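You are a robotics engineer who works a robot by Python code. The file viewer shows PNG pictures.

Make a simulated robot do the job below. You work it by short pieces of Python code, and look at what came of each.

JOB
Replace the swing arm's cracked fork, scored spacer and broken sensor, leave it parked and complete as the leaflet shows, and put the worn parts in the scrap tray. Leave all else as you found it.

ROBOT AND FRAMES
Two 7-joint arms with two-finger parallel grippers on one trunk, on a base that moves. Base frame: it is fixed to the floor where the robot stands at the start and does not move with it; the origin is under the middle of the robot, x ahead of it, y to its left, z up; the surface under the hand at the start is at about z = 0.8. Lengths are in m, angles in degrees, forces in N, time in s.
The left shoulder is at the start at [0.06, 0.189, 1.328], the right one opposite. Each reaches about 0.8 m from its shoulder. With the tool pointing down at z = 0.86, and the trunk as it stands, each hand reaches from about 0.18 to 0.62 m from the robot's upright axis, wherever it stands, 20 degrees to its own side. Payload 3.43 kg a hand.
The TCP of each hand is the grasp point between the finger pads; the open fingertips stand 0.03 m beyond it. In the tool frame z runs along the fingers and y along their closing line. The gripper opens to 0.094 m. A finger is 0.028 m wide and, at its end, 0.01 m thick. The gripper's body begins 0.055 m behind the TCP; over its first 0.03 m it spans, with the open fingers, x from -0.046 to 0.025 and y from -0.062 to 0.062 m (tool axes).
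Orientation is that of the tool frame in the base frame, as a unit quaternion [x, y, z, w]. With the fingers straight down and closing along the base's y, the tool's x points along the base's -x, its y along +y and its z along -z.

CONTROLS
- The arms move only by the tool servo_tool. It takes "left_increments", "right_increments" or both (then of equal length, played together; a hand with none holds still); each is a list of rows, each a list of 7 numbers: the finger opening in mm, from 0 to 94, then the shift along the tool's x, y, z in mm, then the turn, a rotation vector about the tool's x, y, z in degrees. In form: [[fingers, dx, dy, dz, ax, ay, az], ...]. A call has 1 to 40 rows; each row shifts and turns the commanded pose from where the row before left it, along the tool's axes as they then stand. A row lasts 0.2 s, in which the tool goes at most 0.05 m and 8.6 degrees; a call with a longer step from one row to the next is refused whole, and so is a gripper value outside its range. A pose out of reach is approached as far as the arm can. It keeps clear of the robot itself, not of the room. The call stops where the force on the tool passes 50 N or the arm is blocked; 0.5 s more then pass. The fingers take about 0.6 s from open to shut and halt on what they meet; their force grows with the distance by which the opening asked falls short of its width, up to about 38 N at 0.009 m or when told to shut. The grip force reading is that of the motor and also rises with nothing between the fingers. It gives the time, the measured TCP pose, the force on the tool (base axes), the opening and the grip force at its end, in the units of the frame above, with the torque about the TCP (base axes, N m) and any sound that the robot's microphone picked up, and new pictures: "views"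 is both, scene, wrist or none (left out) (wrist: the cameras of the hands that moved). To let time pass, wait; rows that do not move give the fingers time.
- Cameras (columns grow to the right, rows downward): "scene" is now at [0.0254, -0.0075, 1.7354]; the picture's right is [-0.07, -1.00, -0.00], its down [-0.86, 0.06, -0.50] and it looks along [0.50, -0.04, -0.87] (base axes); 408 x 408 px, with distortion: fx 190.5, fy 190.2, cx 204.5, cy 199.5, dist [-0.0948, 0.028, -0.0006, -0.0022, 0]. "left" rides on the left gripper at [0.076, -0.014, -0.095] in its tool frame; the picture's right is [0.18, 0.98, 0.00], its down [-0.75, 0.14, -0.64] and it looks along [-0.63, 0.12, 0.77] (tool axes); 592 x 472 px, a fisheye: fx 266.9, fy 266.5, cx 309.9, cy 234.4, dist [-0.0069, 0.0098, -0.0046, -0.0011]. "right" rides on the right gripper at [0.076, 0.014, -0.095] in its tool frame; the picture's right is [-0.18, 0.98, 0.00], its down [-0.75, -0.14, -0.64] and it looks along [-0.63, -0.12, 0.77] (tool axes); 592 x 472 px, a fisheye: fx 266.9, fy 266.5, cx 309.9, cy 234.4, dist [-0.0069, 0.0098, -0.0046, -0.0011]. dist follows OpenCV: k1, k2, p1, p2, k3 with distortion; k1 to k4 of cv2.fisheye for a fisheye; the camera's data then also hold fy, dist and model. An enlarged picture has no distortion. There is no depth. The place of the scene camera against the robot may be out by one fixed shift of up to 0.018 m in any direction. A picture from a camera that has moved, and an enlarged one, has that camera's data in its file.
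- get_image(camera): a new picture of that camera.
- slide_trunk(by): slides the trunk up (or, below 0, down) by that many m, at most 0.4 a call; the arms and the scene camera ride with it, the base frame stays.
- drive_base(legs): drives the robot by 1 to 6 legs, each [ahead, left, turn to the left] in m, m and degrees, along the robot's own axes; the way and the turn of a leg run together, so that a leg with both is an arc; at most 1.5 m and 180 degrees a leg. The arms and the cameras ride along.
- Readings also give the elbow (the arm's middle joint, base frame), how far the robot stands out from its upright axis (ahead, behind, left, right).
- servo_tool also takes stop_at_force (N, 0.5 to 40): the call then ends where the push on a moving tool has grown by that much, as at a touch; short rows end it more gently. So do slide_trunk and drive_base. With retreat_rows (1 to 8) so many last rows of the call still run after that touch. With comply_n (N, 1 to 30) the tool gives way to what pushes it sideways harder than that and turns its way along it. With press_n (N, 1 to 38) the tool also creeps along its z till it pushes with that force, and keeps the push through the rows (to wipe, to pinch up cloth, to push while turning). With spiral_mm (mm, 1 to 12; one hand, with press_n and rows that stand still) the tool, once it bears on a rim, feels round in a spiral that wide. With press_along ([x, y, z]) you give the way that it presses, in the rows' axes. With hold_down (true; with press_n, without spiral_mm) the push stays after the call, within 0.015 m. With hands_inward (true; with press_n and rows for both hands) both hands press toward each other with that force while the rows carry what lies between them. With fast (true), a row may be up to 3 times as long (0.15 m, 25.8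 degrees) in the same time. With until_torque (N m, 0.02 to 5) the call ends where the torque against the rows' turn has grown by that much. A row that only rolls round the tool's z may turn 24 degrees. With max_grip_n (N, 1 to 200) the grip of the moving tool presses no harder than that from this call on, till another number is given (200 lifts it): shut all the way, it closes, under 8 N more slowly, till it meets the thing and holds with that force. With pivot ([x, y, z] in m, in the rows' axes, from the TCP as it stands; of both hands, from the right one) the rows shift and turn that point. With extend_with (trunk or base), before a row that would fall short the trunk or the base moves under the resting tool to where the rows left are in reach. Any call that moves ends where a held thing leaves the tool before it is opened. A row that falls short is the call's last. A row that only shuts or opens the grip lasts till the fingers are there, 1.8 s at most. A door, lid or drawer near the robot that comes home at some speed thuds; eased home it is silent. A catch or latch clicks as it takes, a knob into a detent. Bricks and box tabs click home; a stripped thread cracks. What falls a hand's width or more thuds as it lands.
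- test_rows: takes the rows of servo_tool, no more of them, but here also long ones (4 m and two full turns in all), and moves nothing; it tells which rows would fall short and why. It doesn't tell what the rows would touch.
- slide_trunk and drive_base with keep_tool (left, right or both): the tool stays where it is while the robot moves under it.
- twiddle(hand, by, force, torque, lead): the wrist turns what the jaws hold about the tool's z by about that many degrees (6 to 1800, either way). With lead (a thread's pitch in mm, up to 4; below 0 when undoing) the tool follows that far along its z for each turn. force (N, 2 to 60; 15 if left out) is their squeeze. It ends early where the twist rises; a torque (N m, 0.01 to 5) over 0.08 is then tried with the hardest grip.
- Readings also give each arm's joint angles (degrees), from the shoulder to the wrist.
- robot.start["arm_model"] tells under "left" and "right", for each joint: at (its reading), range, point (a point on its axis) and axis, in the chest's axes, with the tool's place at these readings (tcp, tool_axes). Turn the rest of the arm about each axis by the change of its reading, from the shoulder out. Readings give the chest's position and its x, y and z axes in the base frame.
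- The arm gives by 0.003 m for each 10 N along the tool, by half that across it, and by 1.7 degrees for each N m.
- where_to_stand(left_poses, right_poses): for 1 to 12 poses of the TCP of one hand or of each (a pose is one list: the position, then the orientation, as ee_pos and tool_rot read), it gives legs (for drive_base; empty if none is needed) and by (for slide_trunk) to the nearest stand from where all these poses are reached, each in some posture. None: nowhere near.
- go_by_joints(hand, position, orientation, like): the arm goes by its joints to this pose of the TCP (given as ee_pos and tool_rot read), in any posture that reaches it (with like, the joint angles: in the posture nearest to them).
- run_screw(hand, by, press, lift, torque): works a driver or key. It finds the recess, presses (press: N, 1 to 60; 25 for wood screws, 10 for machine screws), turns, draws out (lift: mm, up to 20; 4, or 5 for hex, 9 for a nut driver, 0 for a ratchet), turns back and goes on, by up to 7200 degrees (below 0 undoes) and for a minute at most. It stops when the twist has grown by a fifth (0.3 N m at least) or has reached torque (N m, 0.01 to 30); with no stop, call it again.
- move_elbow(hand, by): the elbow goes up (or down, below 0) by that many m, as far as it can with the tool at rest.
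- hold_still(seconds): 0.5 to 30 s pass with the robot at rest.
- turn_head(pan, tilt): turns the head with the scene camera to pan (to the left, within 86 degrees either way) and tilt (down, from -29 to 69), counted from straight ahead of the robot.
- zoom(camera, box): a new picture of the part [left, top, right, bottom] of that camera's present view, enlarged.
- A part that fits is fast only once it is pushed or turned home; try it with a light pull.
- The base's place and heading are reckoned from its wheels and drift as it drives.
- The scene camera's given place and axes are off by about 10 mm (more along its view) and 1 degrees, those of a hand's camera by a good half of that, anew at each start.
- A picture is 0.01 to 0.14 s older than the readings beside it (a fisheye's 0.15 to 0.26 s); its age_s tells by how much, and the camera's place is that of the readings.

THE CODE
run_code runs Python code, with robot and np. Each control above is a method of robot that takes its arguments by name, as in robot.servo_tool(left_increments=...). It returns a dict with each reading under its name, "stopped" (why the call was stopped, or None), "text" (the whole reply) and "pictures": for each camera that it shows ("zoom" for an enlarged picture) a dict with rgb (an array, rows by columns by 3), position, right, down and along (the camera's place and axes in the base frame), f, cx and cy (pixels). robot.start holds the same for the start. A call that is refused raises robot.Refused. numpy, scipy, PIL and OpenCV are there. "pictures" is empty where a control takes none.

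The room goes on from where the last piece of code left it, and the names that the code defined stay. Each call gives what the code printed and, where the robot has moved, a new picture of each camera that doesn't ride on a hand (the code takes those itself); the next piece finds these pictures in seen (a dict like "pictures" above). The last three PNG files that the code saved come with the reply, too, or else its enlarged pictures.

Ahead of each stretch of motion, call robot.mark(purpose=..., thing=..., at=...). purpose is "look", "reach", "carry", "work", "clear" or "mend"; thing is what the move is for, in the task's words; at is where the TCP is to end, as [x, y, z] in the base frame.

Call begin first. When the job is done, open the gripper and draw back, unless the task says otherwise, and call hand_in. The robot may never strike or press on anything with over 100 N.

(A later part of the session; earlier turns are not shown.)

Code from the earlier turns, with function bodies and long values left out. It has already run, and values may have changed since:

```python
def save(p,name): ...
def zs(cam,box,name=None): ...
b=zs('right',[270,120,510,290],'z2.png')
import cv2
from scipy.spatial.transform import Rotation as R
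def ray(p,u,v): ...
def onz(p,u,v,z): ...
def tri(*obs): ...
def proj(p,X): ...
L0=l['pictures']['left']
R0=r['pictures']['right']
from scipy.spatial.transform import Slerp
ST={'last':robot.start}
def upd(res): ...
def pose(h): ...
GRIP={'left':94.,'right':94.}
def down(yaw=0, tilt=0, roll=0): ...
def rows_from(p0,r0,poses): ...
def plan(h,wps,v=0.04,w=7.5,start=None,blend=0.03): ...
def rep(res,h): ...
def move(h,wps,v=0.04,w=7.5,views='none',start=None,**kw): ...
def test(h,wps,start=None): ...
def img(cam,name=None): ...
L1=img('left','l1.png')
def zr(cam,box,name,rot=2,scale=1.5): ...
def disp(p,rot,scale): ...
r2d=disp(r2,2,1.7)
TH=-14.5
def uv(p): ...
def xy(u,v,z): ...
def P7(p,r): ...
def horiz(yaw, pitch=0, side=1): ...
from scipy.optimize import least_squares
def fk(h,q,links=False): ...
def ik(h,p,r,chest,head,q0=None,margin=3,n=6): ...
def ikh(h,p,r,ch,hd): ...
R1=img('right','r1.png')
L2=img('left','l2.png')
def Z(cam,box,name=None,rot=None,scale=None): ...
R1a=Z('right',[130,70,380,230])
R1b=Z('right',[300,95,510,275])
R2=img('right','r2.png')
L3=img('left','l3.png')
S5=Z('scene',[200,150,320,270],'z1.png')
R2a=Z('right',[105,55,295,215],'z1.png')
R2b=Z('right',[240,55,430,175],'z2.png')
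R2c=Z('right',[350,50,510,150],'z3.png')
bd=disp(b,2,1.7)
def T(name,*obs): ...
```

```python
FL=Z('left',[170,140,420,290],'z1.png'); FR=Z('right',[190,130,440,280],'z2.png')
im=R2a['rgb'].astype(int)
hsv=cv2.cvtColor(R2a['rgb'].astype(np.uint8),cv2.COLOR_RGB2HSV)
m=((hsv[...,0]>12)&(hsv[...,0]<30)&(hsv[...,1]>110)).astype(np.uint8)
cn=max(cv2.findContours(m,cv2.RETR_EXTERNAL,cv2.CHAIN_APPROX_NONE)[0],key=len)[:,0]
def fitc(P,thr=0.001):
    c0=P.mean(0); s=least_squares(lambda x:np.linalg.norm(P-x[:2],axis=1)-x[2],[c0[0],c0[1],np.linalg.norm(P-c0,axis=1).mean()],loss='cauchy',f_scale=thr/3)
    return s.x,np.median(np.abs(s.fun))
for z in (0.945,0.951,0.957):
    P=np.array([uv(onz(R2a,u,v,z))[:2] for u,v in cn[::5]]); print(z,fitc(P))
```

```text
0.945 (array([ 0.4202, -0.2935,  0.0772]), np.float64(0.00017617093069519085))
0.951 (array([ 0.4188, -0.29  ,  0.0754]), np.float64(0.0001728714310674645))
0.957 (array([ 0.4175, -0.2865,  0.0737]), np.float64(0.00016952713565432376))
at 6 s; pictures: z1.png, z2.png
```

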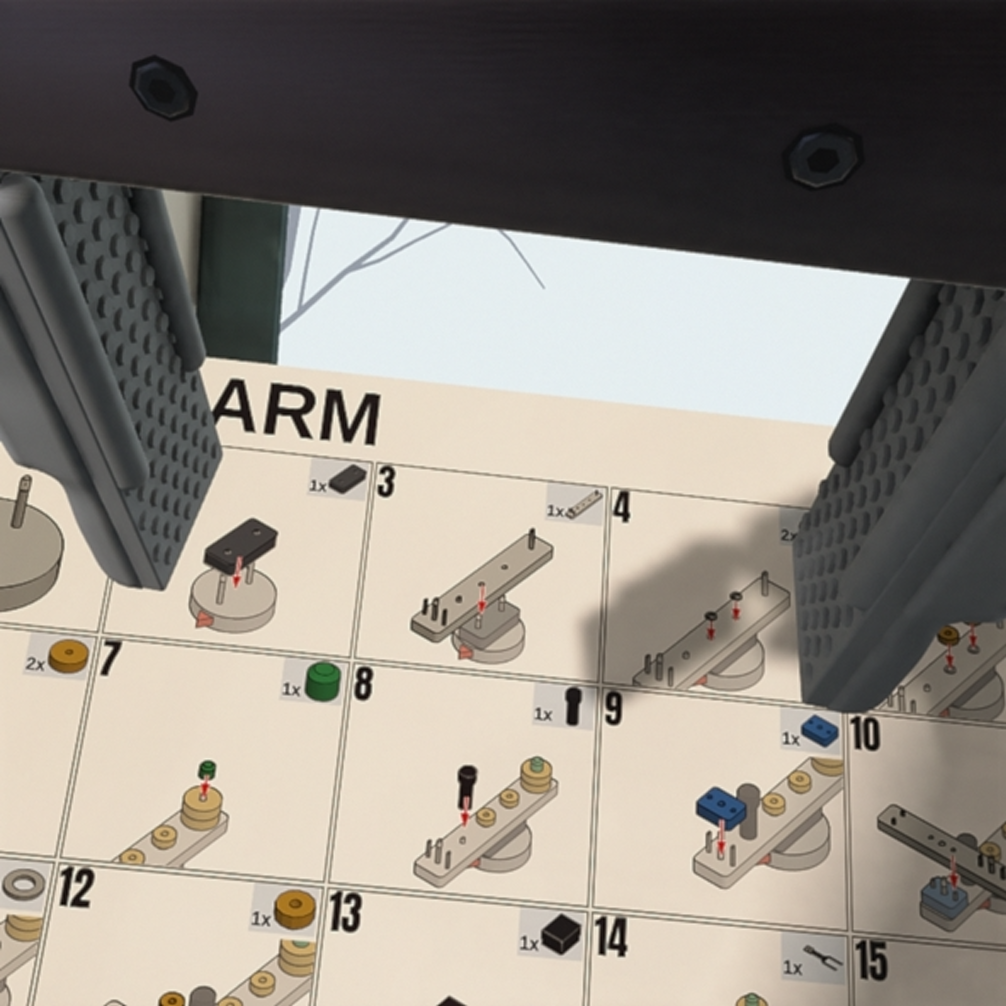

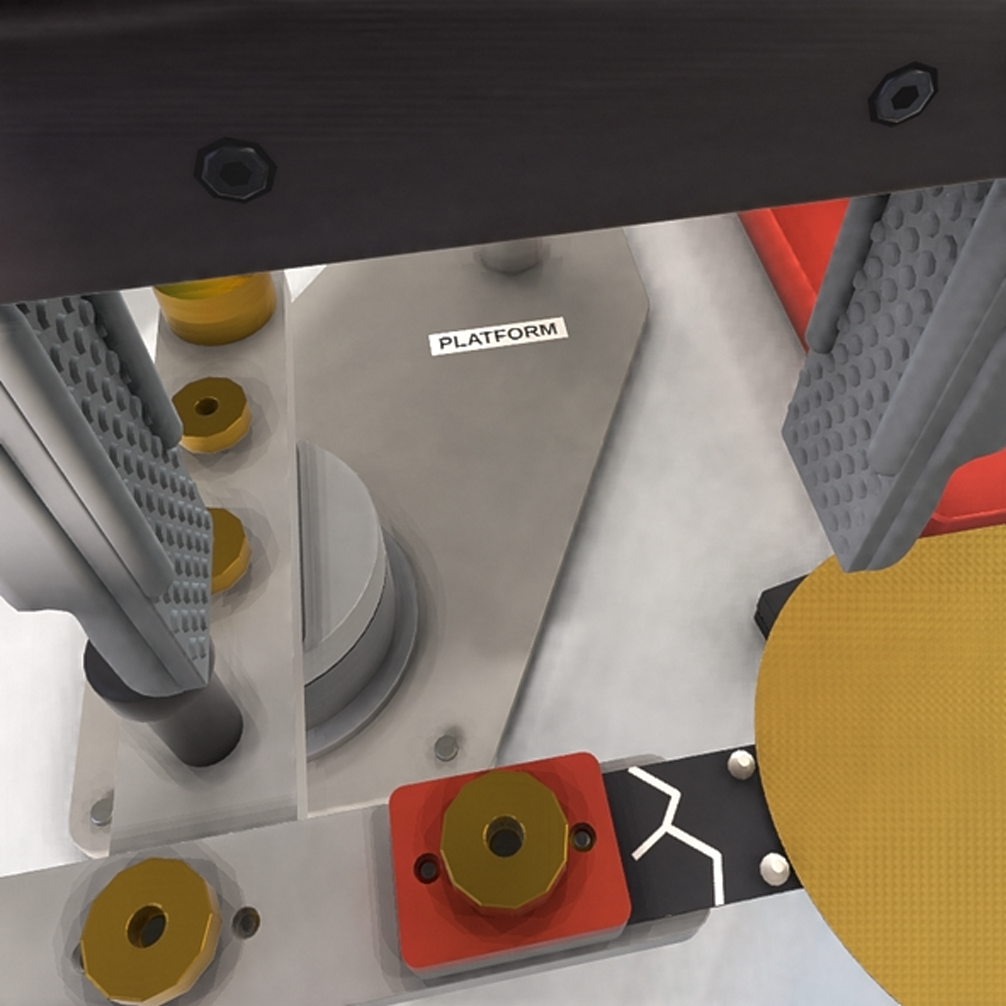

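```python
def tray_(p,u,v):
    h=p['cam']; pos,rot=p['tcp'][h]; o,d=ray(p,u,v)
    return rot.inv().apply(o-pos),rot.inv().apply(d)
FING={'left':[(FL,(222,457),-1,1),(FL,(164,589),1,1),(FL,(792,537),-1,-1),(FL,(809,710),1,-1)],
      'right':[(FR,(211,515),-1,1),(FR,(209,685),1,1),(FR,(783,433),-1,-1),(FR,(845,572),1,-1)]}
for h in FING:
    for p,(u,v),sx,sy in FING[h]:
        o,d=tray_(p,u,v); print(h,sx,sy,'on y',(o+d*(sy*0.047-o[1])/d[1])*1000,'on z',(o+d*(0.03-o[2])/d[2])*1000)
    print(o)
```

```text
left -1 1 on y [-25.7857  47.      50.371 ] on z [-11.4492  38.4781  30.    ]
left 1 1 on y [ 4.5194 47.     49.0038] on z [14.0164 38.9744 30.    ]
left -1 -1 on y [  3.2061 -47.       7.9084] on z [-12.5332 -54.1537  30.    ]
left 1 -1 on y [ 27.3183 -47.       6.2355] on z [ 15.7775 -54.8228  30.    ]
[ 0.0764 -0.0137 -0.0948]
right -1 1 on y [-8.6172 47.     27.8353] on z [-10.0864  47.5907  30.    ]
right 1 1 on y [17.8122 47.     29.8068] on z [17.7237 47.0519 30.    ]
right -1 -1 on y [-10.1161 -47.      31.9184] on z [ -8.8332 -46.0954  30.    ]
right 1 -1 on y [ 16.4812 -47.      32.1623] on z [ 17.4753 -45.9823  30.    ]
[ 0.0753  0.0132 -0.0959]
at 6 s; pictures: none, as the robot has not moved
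```

```python
for p in (R0,R1,R2): print(p['position'],p['right'],p['down'],p['along'])
for p in (L0,L1,L2,L3): print(p['position'],p['right'],p['down'],p['along'])
g=robot.get_image(camera='right'); print(g.keys()); print(g['text']); print(g['pictures']['right']['position'])
print(ST['last']['right_ee_pos'],ST['last']['right_tool_rot'])
print({k:v for k,v in robot.start.items() if k in('left_ee_pos','left_tool_rot')})
print([m for m in dir(robot) if not m.startswith('_')])
```

```text
[ 0.2288 -0.2679  1.2128] [0.1852 0.9827 0.0001] [ 0.7547 -0.1423  0.6404] [ 0.6293 -0.1185 -0.7681]
[ 0.2662 -0.2429  1.2144] [0.2893 0.9572 0.0015] [ 0.7347 -0.223   0.6406] [ 0.6135 -0.1843 -0.7679]
[ 0.315  -0.2243  1.2141] [ 0.4214  0.9069 -0.0001] [ 0.696  -0.3234  0.6412] [ 0.5814 -0.2703 -0.7674]
[ 0.3374 -0.0075  1.2284] [-0.1837  0.983   0.0015] [0.7549 0.14   0.6408] [ 0.6297  0.1189 -0.7678]
[0.4837 0.1698 1.1337] [ 0.1149  0.9875 -0.1085] [0.2662 0.0746 0.961 ] [ 0.9571 -0.1393 -0.2543]
[0.4819 0.1723 1.1313] [ 0.1079  0.9881 -0.1097] [0.2575 0.0788 0.963 ] [ 0.9602 -0.1322 -0.246 ]
[0.588  0.1574 1.1315] [ 0.2498  0.962  -0.11  ] [0.2663 0.041  0.963 ] [ 0.9309 -0.2698 -0.246 ]
dict_keys(['stopped', 'text', 'taken', 'pictures'])
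taken
[ 0.315  -0.2243  1.2141]
[0.3845, -0.2558, 1.1181] [0.125, 0.992, 0.0, -0.001]
{'left_ee_pos': [0.4134, 0.0056, 1.1344], 'left_tool_rot': [0.0, 1.0, 0.0, 0.0]}
['Refused', 'start']
at 6 s; pictures: none, as the robot has not moved
```

```python
def dvec(yaw): return np.array([np.cos(np.radians(yaw)),np.sin(np.radians(yaw)),0])
WC=np.array([0.4188,-0.290,0.951])
WY=20
pre=xy(*(WC-0.128*dvec(WY))); rW=horiz(TH+WY,0,1)
ch=np.array(ST['last']['chest position'])
q,e=ikh('right',pre,rW,ch,TH); print(q.round(0),e)
q0=np.array(ST['last']['right_joint angles'])
Rc=R.from_euler('z',TH,degrees=True)
for t in np.linspace(0,1,11):
    p,A,pts=fk('right',q0+(q-q0)*t,True); tip=p+A[:,2]*0.03; cam=p+A@np.array([0.076,0.014,-0.095])
    print(round(t,1),uv(ch+Rc.apply(tip)).round(3),uv(ch+Rc.apply(cam)).round(3),uv(ch+Rc.apply(pts[5])).round(3))
p0,r0=pose('right')
mid=Slerp([0,1],R.concatenate([r0,rW]))(0.7)
wps=[(xy(0.32,-0.33,1.06),mid,50),(pre,rW,30)]
rows,g=plan('right',wps); print(len(rows)); print(robot.test_rows(right_increments=rows)['text'])
lp=xy(0.425,-0.06,1.13); lr=down(TH-45)
rows,g=plan('left',[(lp,lr,60)]); print(len(rows)); print(robot.test_rows(left_increments=rows)['text'])
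```

```text
[ 104.   95.   21.   57. -124.  -94.   96.] 5.736657972724484e-07
0.0 [ 0.434 -0.151  1.091] [ 0.358 -0.137  1.216] [ 0.434 -0.151  1.326]
0.1 [ 0.481 -0.222  1.069] [ 0.389 -0.187  1.179] [ 0.445 -0.201  1.3  ]
0.2 [ 0.515 -0.288  1.049] [ 0.411 -0.238  1.141] [ 0.444 -0.252  1.27 ]
0.3 [ 0.535 -0.345  1.031] [ 0.422 -0.285  1.104] [ 0.429 -0.303  1.237]
0.4 [ 0.541 -0.388  1.014] [ 0.421 -0.324  1.069] [ 0.402 -0.35   1.2  ]
0.5 [ 0.531 -0.417  0.998] [ 0.407 -0.351  1.039] [ 0.364 -0.389  1.16 ]
0.6 [ 0.508 -0.429  0.983] [ 0.38  -0.364  1.014] [ 0.317 -0.418  1.119]
0.7 [ 0.474 -0.424  0.97 ] [ 0.342 -0.363  0.994] [ 0.264 -0.435  1.077]
0.8 [ 0.429 -0.403  0.96 ] [ 0.294 -0.349  0.98 ] [ 0.209 -0.438  1.034]
0.9 [ 0.379 -0.369  0.954] [ 0.24  -0.325  0.971] [ 0.155 -0.427  0.992]
1.0 [ 0.327 -0.324  0.951] [ 0.183 -0.295  0.965] [ 0.106 -0.404  0.951]
16
right hand would fall short: row 10, 11, 12, 13, 14, 15, 16 (row 10: joint 6 at its end (1 is at the shoulder); short by 0.02 m and 7.0 degrees; another posture of the arm reaches the last pose; with extend_with the robot looks for a place from which the rows are in reach)
12
left hand would fall short: row 9, 10, 11, 12 (row 9: joint 5 at its end (1 is at the shoulder); short by 0.022 m and 3.0 degrees; another posture of the arm reaches the last pose; with extend_with the robot looks for a place from which the rows are in reach)
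at 6 s; pictures: scene
```

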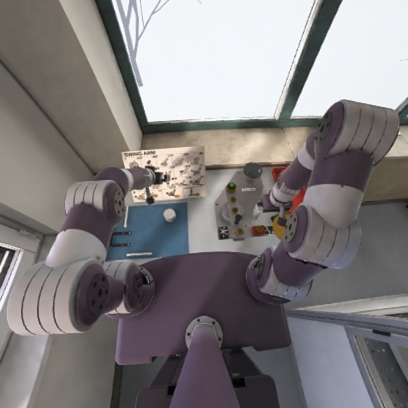

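```python
def jpath(h,q,n=9):
    ch=np.array(ST['last']['chest position']); q0=np.array(ST['last'][h+'_joint angles'])
    for t in np.linspace(0,1,n):
        p,A,pts=fk(h,q0+(q-q0)*t,True); tip=p+A[:,2]*0.03; cam=p+A@np.array([0.076,0.014,-0.095])
        print(round(t,2),'tip',uv(ch+Rc.apply(tip)).round(3),'cam',uv(ch+Rc.apply(cam)).round(3),'wrist',uv(ch+Rc.apply(pts[5])).round(3),'elbow',uv(ch+Rc.apply(pts[3])).round(3))
preH=pre+np.array([0,0,0.045])
qR,e=ik('right',preH,rW,ch,TH,q0=[104,85,21,70,-124,-94,96],n=1); print(qR.round(0),e); jpath('right',qR)
lp=xy(0.425,-0.04,1.11); lr=down(TH-45)
qL,e=ik('left',lp,lr,ch,TH,q0=[-57,35,25,85,0,35,12],n=1); print(qL.round(0),e); jpath('left',qL)
```

```text
[ 104.   82.   28.   64. -124.  -93.   95.] 6.409061884669936e-07
0.0 tip [ 0.434 -0.151  1.091] cam [ 0.358 -0.137  1.216] wrist [ 0.434 -0.151  1.326] elbow [ 0.348 -0.118  1.582]
0.12 tip [ 0.485 -0.236  1.067] cam [ 0.39  -0.197  1.173] wrist [ 0.441 -0.21   1.296] elbow [ 0.365 -0.165  1.554]
0.25 tip [ 0.517 -0.31   1.047] cam [ 0.409 -0.255  1.13 ] wrist [ 0.43  -0.271  1.262] elbow [ 0.367 -0.215  1.521]
0.38 tip [ 0.53  -0.366  1.029] cam [ 0.412 -0.304  1.091] wrist [ 0.402 -0.328  1.223] elbow [ 0.352 -0.265  1.483]
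0.5 tip [ 0.522 -0.402  1.015] cam [ 0.398 -0.337  1.058] wrist [ 0.357 -0.376  1.18 ] elbow [ 0.322 -0.308  1.442]
0.62 tip [ 0.494 -0.414  1.003] cam [ 0.366 -0.35   1.034] wrist [ 0.3   -0.41   1.135] elbow [ 0.278 -0.341  1.398]
0.75 tip [ 0.45  -0.402  0.996] cam [ 0.316 -0.345  1.019] wrist [ 0.236 -0.427  1.089] elbow [ 0.227 -0.358  1.353]
0.88 tip [ 0.392 -0.371  0.993] cam [ 0.254 -0.325  1.012] wrist [ 0.169 -0.425  1.042] elbow [ 0.173 -0.36   1.307]
1.0 tip [ 0.327 -0.324  0.996] cam [ 0.183 -0.295  1.01 ] wrist [ 0.106 -0.404  0.996] elbow [ 0.12  -0.345  1.262]
[-57.  34.  24.  86.   0.  36.  12.] 6.241805175135239e-07
0.0 tip [0.664 0.292 1.078] cam [0.532 0.327 1.134] wrist [0.526 0.314 1.267] elbow [0.329 0.317 1.455]
0.12 tip [0.658 0.224 1.082] cam [0.536 0.277 1.144] wrist [0.538 0.271 1.278] elbow [0.343 0.298 1.467]
0.25 tip [0.641 0.161 1.083] cam [0.53  0.228 1.153] wrist [0.543 0.225 1.287] elbow [0.355 0.275 1.478]
0.38 tip [0.614 0.106 1.084] cam [0.517 0.183 1.163] wrist [0.541 0.178 1.295] elbow [0.362 0.25  1.488]
0.5 tip [0.58  0.059 1.083] cam [0.498 0.142 1.172] wrist [0.532 0.13  1.302] elbow [0.364 0.223 1.496]
0.62 tip [0.541 0.021 1.082] cam [0.473 0.106 1.182] wrist [0.516 0.084 1.307] elbow [0.362 0.195 1.502]
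0.75 tip [ 0.501 -0.007  1.081] cam [0.445 0.074 1.19 ] wrist [0.493 0.039 1.311] elbow [0.354 0.167 1.508]
0.88 tip [ 0.462 -0.027  1.08 ] cam [0.414 0.047 1.198] wrist [ 0.462 -0.003  1.314] elbow [0.341 0.14  1.512]
1.0 tip [ 0.425 -0.04   1.08 ] cam [0.381 0.024 1.205] wrist [ 0.425 -0.04   1.315] elbow [0.323 0.116 1.514]
at 6 s; pictures: none, as the robot has not moved
```

```python
def chestT():
    s=ST['last']; return np.array(s['chest position']),R.from_matrix(np.array(s['chest axes']).T)
def jwps(h,qs,pT,rT,g1,n=8):
    """waypoints along a joint path through qs; offsets blended so that start and end match exactly"""
    ch,_=chestT(); q0=np.array(ST['last'][h+'_joint angles']); Q=[q0]+[np.array(q) for q in qs]
    L=np.r_[0,np.cumsum([np.abs(Q[i+1]-Q[i]).max() for i in range(len(Q)-1)])]; L/=L[-1]
    from scipy.interpolate import PchipInterpolator
    sp=PchipInterpolator(L,np.array(Q)) if len(Q)>2 else (lambda t:Q[0]+(Q[1]-Q[0])*t)
    def F(t):
        p,A=fk(h,sp(t)); return ch+Rc.apply(p),Rc*R.from_matrix(A)
    p0,r0=pose(h); a0,b0=F(0); a1,b1=F(1)
    d0,d1=p0-a0,np.array(pT)-a1; e0,e1=(r0*b0.inv()).as_rotvec(),(rT*b1.inv()).as_rotvec()
    out=[]
    for t in np.linspace(0,1,n+1)[1:]:
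        a,b_=F(t); out.append((a+d0*(1-t)+d1*t,R.from_rotvec(e0*(1-t)+e1*t)*b_,GRIP[h]+(g1-GRIP[h])*min(1,t*1.6)))
    return out
qH,e=ik('right',xy(*(WC-0.14*dvec(WY)+[0,0,0.085])),rW,ch,TH,q0=qR,n=1); print(qH.round(0),e)
qP,e=ik('right',pre,rW,ch,TH,q0=qH,n=1); print(qP.round(0),e)
wR=jwps('right',[qH,qP],pre,rW,24,n=16)
for w in wR: print(uv(w[0]+w[1].apply([0,0,0.03])).round(3),round(w[2]))
rowsR,g=plan('right',wR); print(len(rowsR)); print(robot.test_rows(right_increments=rowsR)['text'])
wL=jwps('left',[qL],lp,lr,94,n=10)
rowsL,g=plan('left',wL); print(len(rowsL)); print(robot.test_rows(left_increments=rowsL)['text'])
```

```text
[ 106.   74.   29.   70. -125.  -93.   95.] 0.0047163467772676415
[ 104.   94.   23.   55. -124.  -94.   96.] 0.4040395095106135
[ 0.468 -0.232  1.093] 87
[ 0.488 -0.294  1.105] 80
[ 0.496 -0.337  1.118] 73
[ 0.493 -0.365  1.13 ] 66
[ 0.48  -0.379  1.138] 59
[ 0.461 -0.383  1.142] 52
[ 0.436 -0.382  1.142] 45
[ 0.41  -0.376  1.139] 38
[ 0.383 -0.368  1.131] 31
[ 0.359 -0.359  1.12 ] 24
[ 0.339 -0.35   1.104] 24
[ 0.324 -0.342  1.084] 24
[ 0.317 -0.334  1.059] 24
[ 0.316 -0.327  1.03 ] 24
[ 0.319 -0.325  0.992] 24
[ 0.327 -0.324  0.951] 24
23
right hand would fall short: row 12, 13, 14, 15, 16, 17, 18, 19, 20, 21 (row 12: joint 6 at its end (1 is at the shoulder); short by 0.009 m and 4.0 degrees; another posture of the arm reaches the last pose; with extend_with the robot looks for a place from which the rows are in reach)
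12
every row is in reach
at 6 s; pictures: scene
```

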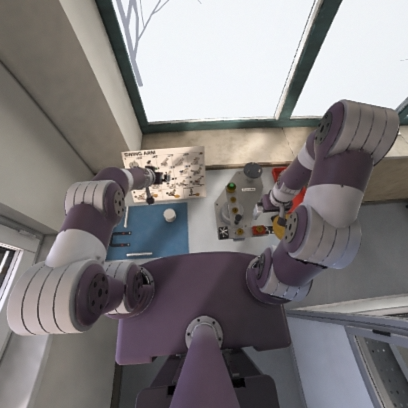

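```python
for qm in ([40,30,24,112,0,-28,-5],[45,40,24,104,-10,-35,0]):
    wR=jwps('right',[qm,qH,qP],pre,rW,24,n=20)
    print([tuple(uv(w[0]+w[1].apply([0,0,0.03])).round(2)) for w in wR[::2]])
    rowsR,g=plan('right',wR); print(len(rowsR)); print(robot.test_rows(right_increments=rowsR)['text'])
```

```text
[(np.float64(0.49), np.float64(-0.2), np.float64(1.08)), (np.float64(0.55), np.float64(-0.3), np.float64(1.09)), (np.float64(0.56), np.float64(-0.4), np.float64(1.1)), (np.float64(0.54), np.float64(-0.48), np.float64(1.12)), (np.float64(0.51), np.float64(-0.52), np.float64(1.13)), (np.float64(0.47), np.float64(-0.5), np.float64(1.13)), (np.float64(0.42), np.float64(-0.45), np.float64(1.11)), (np.float64(0.36), np.float64(-0.38), np.float64(1.09)), (np.float64(0.32), np.float64(-0.34), np.float64(1.06)), (np.float64(0.32), np.float64(-0.33), np.float64(0.99))]
28
every row is in reach
[(np.float64(0.49), np.float64(-0.2), np.float64(1.08)), (np.float64(0.56), np.float64(-0.31), np.float64(1.07)), (np.float64(0.58), np.float64(-0.4), np.float64(1.07)), (np.float64(0.56), np.float64(-0.48), np.float64(1.08)), (np.float64(0.53), np.float64(-0.51), np.float64(1.09)), (np.float64(0.48), np.float64(-0.49), np.float64(1.09)), (np.float64(0.42), np.float64(-0.44), np.float64(1.09)), (np.float64(0.36), np.float64(-0.38), np.float64(1.08)), (np.float64(0.32), np.float64(-0.33), np.float64(1.05)), (np.float64(0.32), np.float64(-0.33), np.float64(1.0))]
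26
every row is in reach
at 6 s; pictures: scene
```

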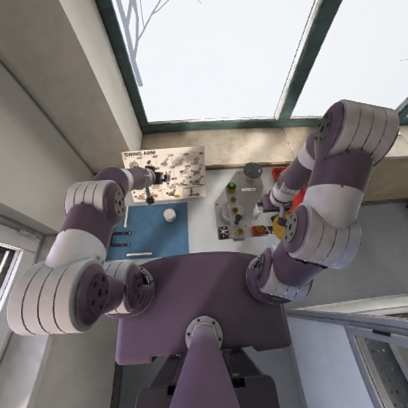

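```python
wR0=jwps('right',[[45,40,24,104,-10,-35,0],qH,qP],pre,rW,24,n=20)
p0,_=pose('right'); pH=xy(*(WC-0.14*dvec(WY)+[0,0,0.085]))
ok=None
for k in (0.6,0.4,0.2,0):
    wR=[]
    for i,w in enumerate(wR0):
        t=min(1,(i+1)/17); line=p0+(pH-p0)*t
        wR.append((w[0]+(line-w[0])*k if i<17 else w[0],w[1],w[2]))
    rowsR,g=plan('right',wR); txt=robot.test_rows(right_increments=rowsR)['text']; print(k,len(rowsR),txt)
    if txt.startswith('every'): ok=k;break
print(np.array([uv(w[0]+w[1].apply([0,0,0.03])).round(3) for w in wR[1::2]]))
def both(rowsL,rowsR,gl,gr,**kw):
    n=max(len(rowsL),len(rowsR))
    rl=rowsL+[[gl,0,0,0,0,0,0]]*(n-len(rowsL)); rr=rowsR+[[gr,0,0,0,0,0,0]]*(n-len(rowsR))
    for i in range(0,n,40):
        res=upd(robot.servo_tool(left_increments=rl[i:i+40],right_increments=rr[i:i+40],views='none',**kw))
        if res['stopped']: break
    GRIP['left']=gl; GRIP['right']=gr; rep(res,'left'); rep(res,'right'); return res
rowsL,gl=plan('left',wL,v=0.028,w=5)
rowsL=[[94,0,0,0,0,0,0]]*2+rowsL
print(len(rowsL))
if ok is not None:
    robot.mark(purpose='reach',thing='wafer',at=[float(x) for x in pre])
    res=both(rowsL,rowsR,94,24)
    print('targets',lp,pre, (rW.inv()*pose('right')[1]).as_rotvec(degrees=True))
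    print(res['right_joint angles'],res['left_joint angles'])
    R3=img('right','r3.png'); L4=img('left','l4.png')
```

```text
0.6 26 every row is in reach
[[ 0.468 -0.208  1.076]
 [ 0.479 -0.266  1.072]
 [ 0.47  -0.316  1.071]
 [ 0.451 -0.352  1.072]
 [ 0.426 -0.365  1.072]
 [ 0.395 -0.359  1.069]
 [ 0.36  -0.343  1.062]
 [ 0.328 -0.332  1.05 ]
 [ 0.316 -0.327  1.031]
 [ 0.327 -0.324  0.951]]
19
left pos [ 0.3997 -0.1486  1.1107] eul [-59.5   0.    0. ] F [0.1, -0.1, 0.0] T [0.0, 0.01, -0.03] w 0.0941 gf 0.0 stopped None t 12.3
   > left joints allow a turn about the tool's z of: [180.0, -160.0]
   > right joints allow a turn about the tool's z of: [70.0, -280.0]
right pos [ 0.2064 -0.3966  0.9499] eul [-84.4   0.   90.3] F [0.2, 0.4, 0.0] T [0.0, 0.04, -0.03] w 0.0238 gf 0.0 stopped None t 12.3
   > left joints allow a turn about the tool's z of: [180.0, -160.0]
   > right joints allow a turn about the tool's z of: [70.0, -280.0]
targets [ 0.4014 -0.1451  1.11  ] [ 0.2054 -0.3979  0.951 ] [-0.289   0.0617  0.0435]
[104.1, 93.0, 23.8, 56.6, -123.8, -94.0, 95.5] [-57.1, 33.6, 23.6, 86.9, -0.1, 35.8, 12.1]
at 12 s; pictures: scene, r3.png, l4.png
```

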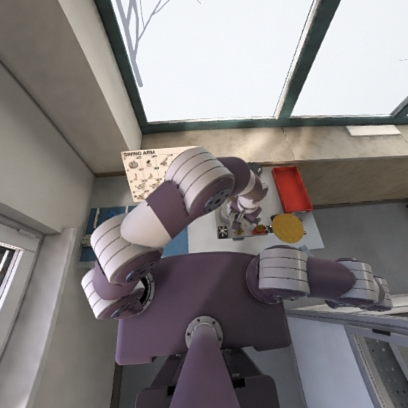

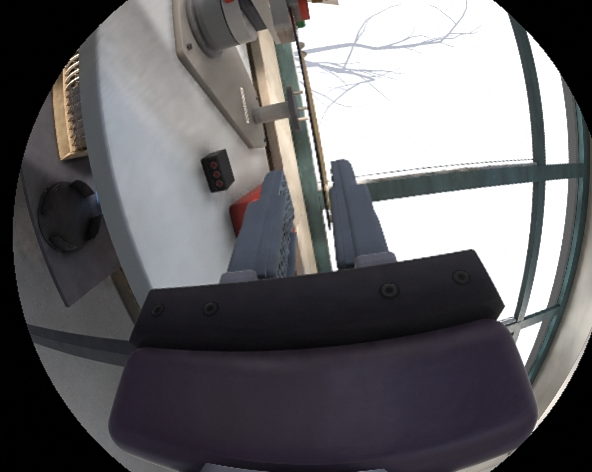

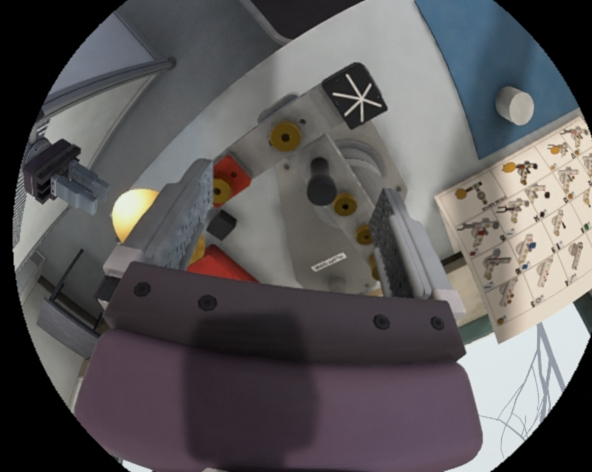

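```python
def Zr(cam,box,name=None,k=0,scale=1.7):
    """zoom, displayed after k quarter turns (counter-clockwise)"""
    p=zs(cam,box); q=dict(p)
    for i in range(k%4):
        H,W=q['rgb'].shape[:2]
        q['rgb']=np.rot90(q['rgb']); r_,d_=np.array(q['right']),np.array(q['down'])
        q['right'],q['down']=d_,-r_; q['cx'],q['cy']=q['cy'],W-1-q['cx']
    q=disp(q,0,scale); q['tcp']={h:pose(h) for h in ('left','right')}; q['cam']=cam
    if name: save(q,name)
    return q
R3a=Zr('right',[230,0,400,240],'z1.png',1); R3b=Zr('right',[170,0,350,110],'z2.png',1)
S6=Z('scene',[205,150,325,270],'z3.png')
```

```text
at 12 s; pictures: z1.png, z2.png, z3.png
```

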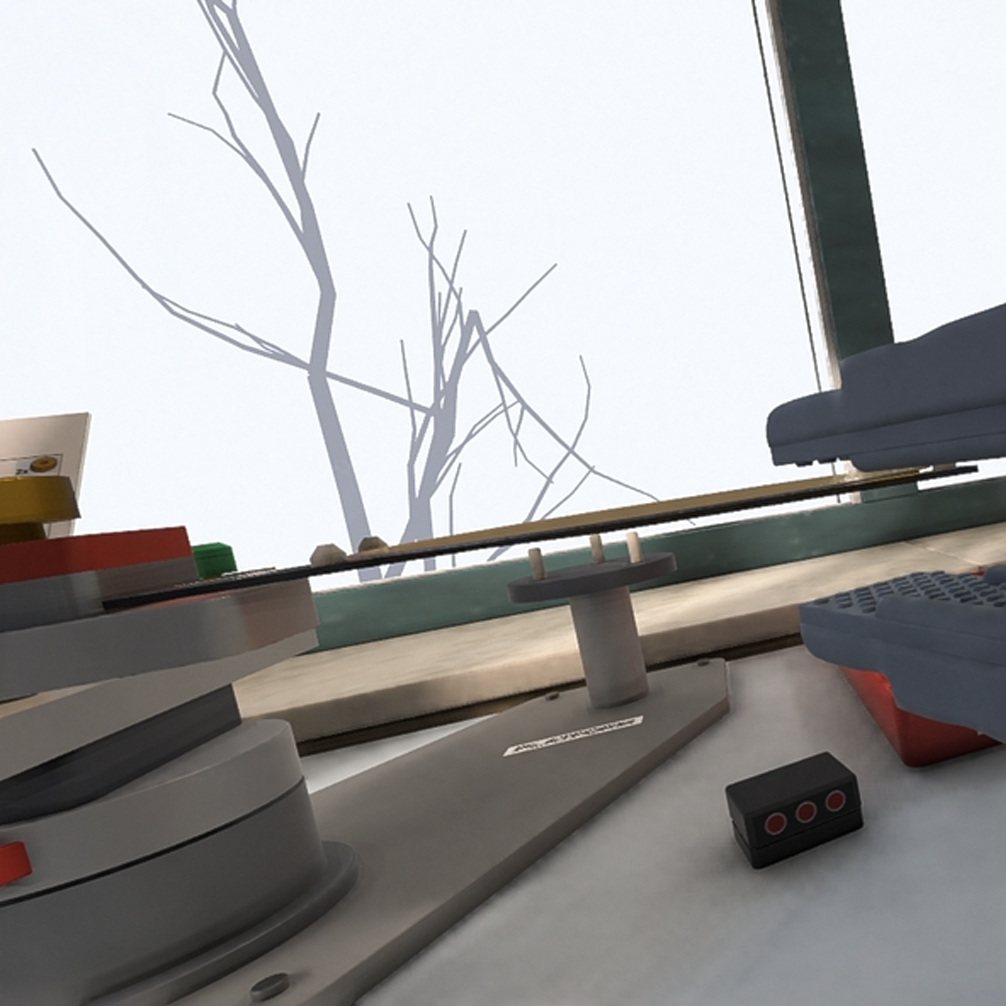

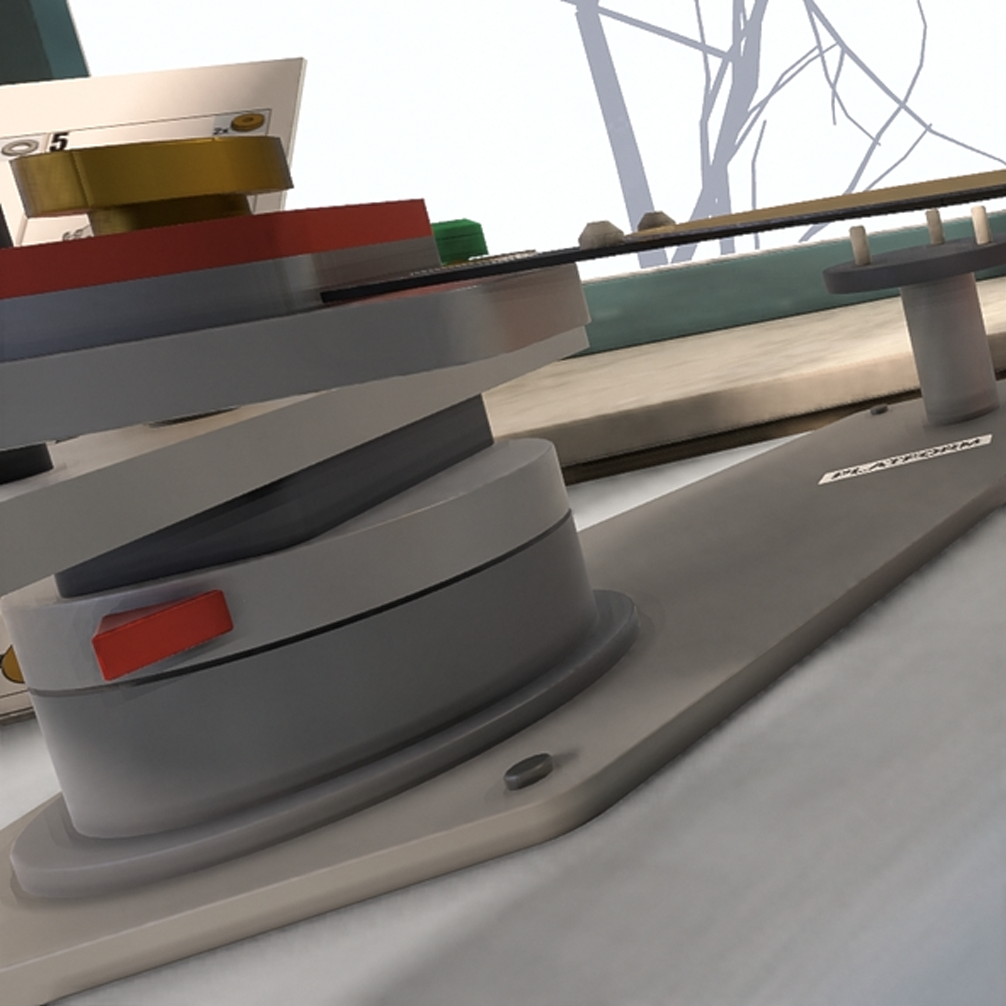

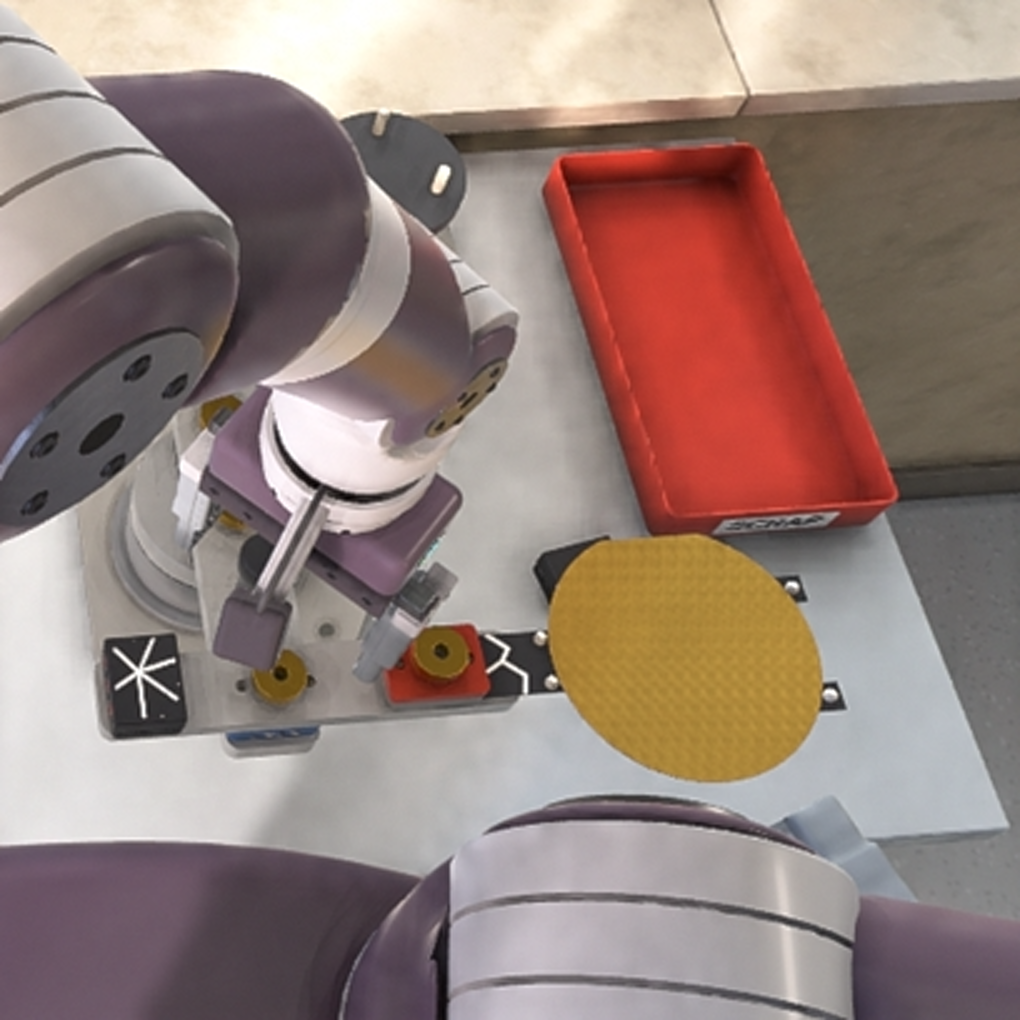

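```python
L4a=Z('left',[245,50,395,220],'z1.png'); L4b=Z('left',[185,135,305,255],'z2.png'); R3c=Zr('right',[185,135,255,205],'z3.png',1)
```

```text
at 12 s; pictures: z1.png, z2.png, z3.png
```

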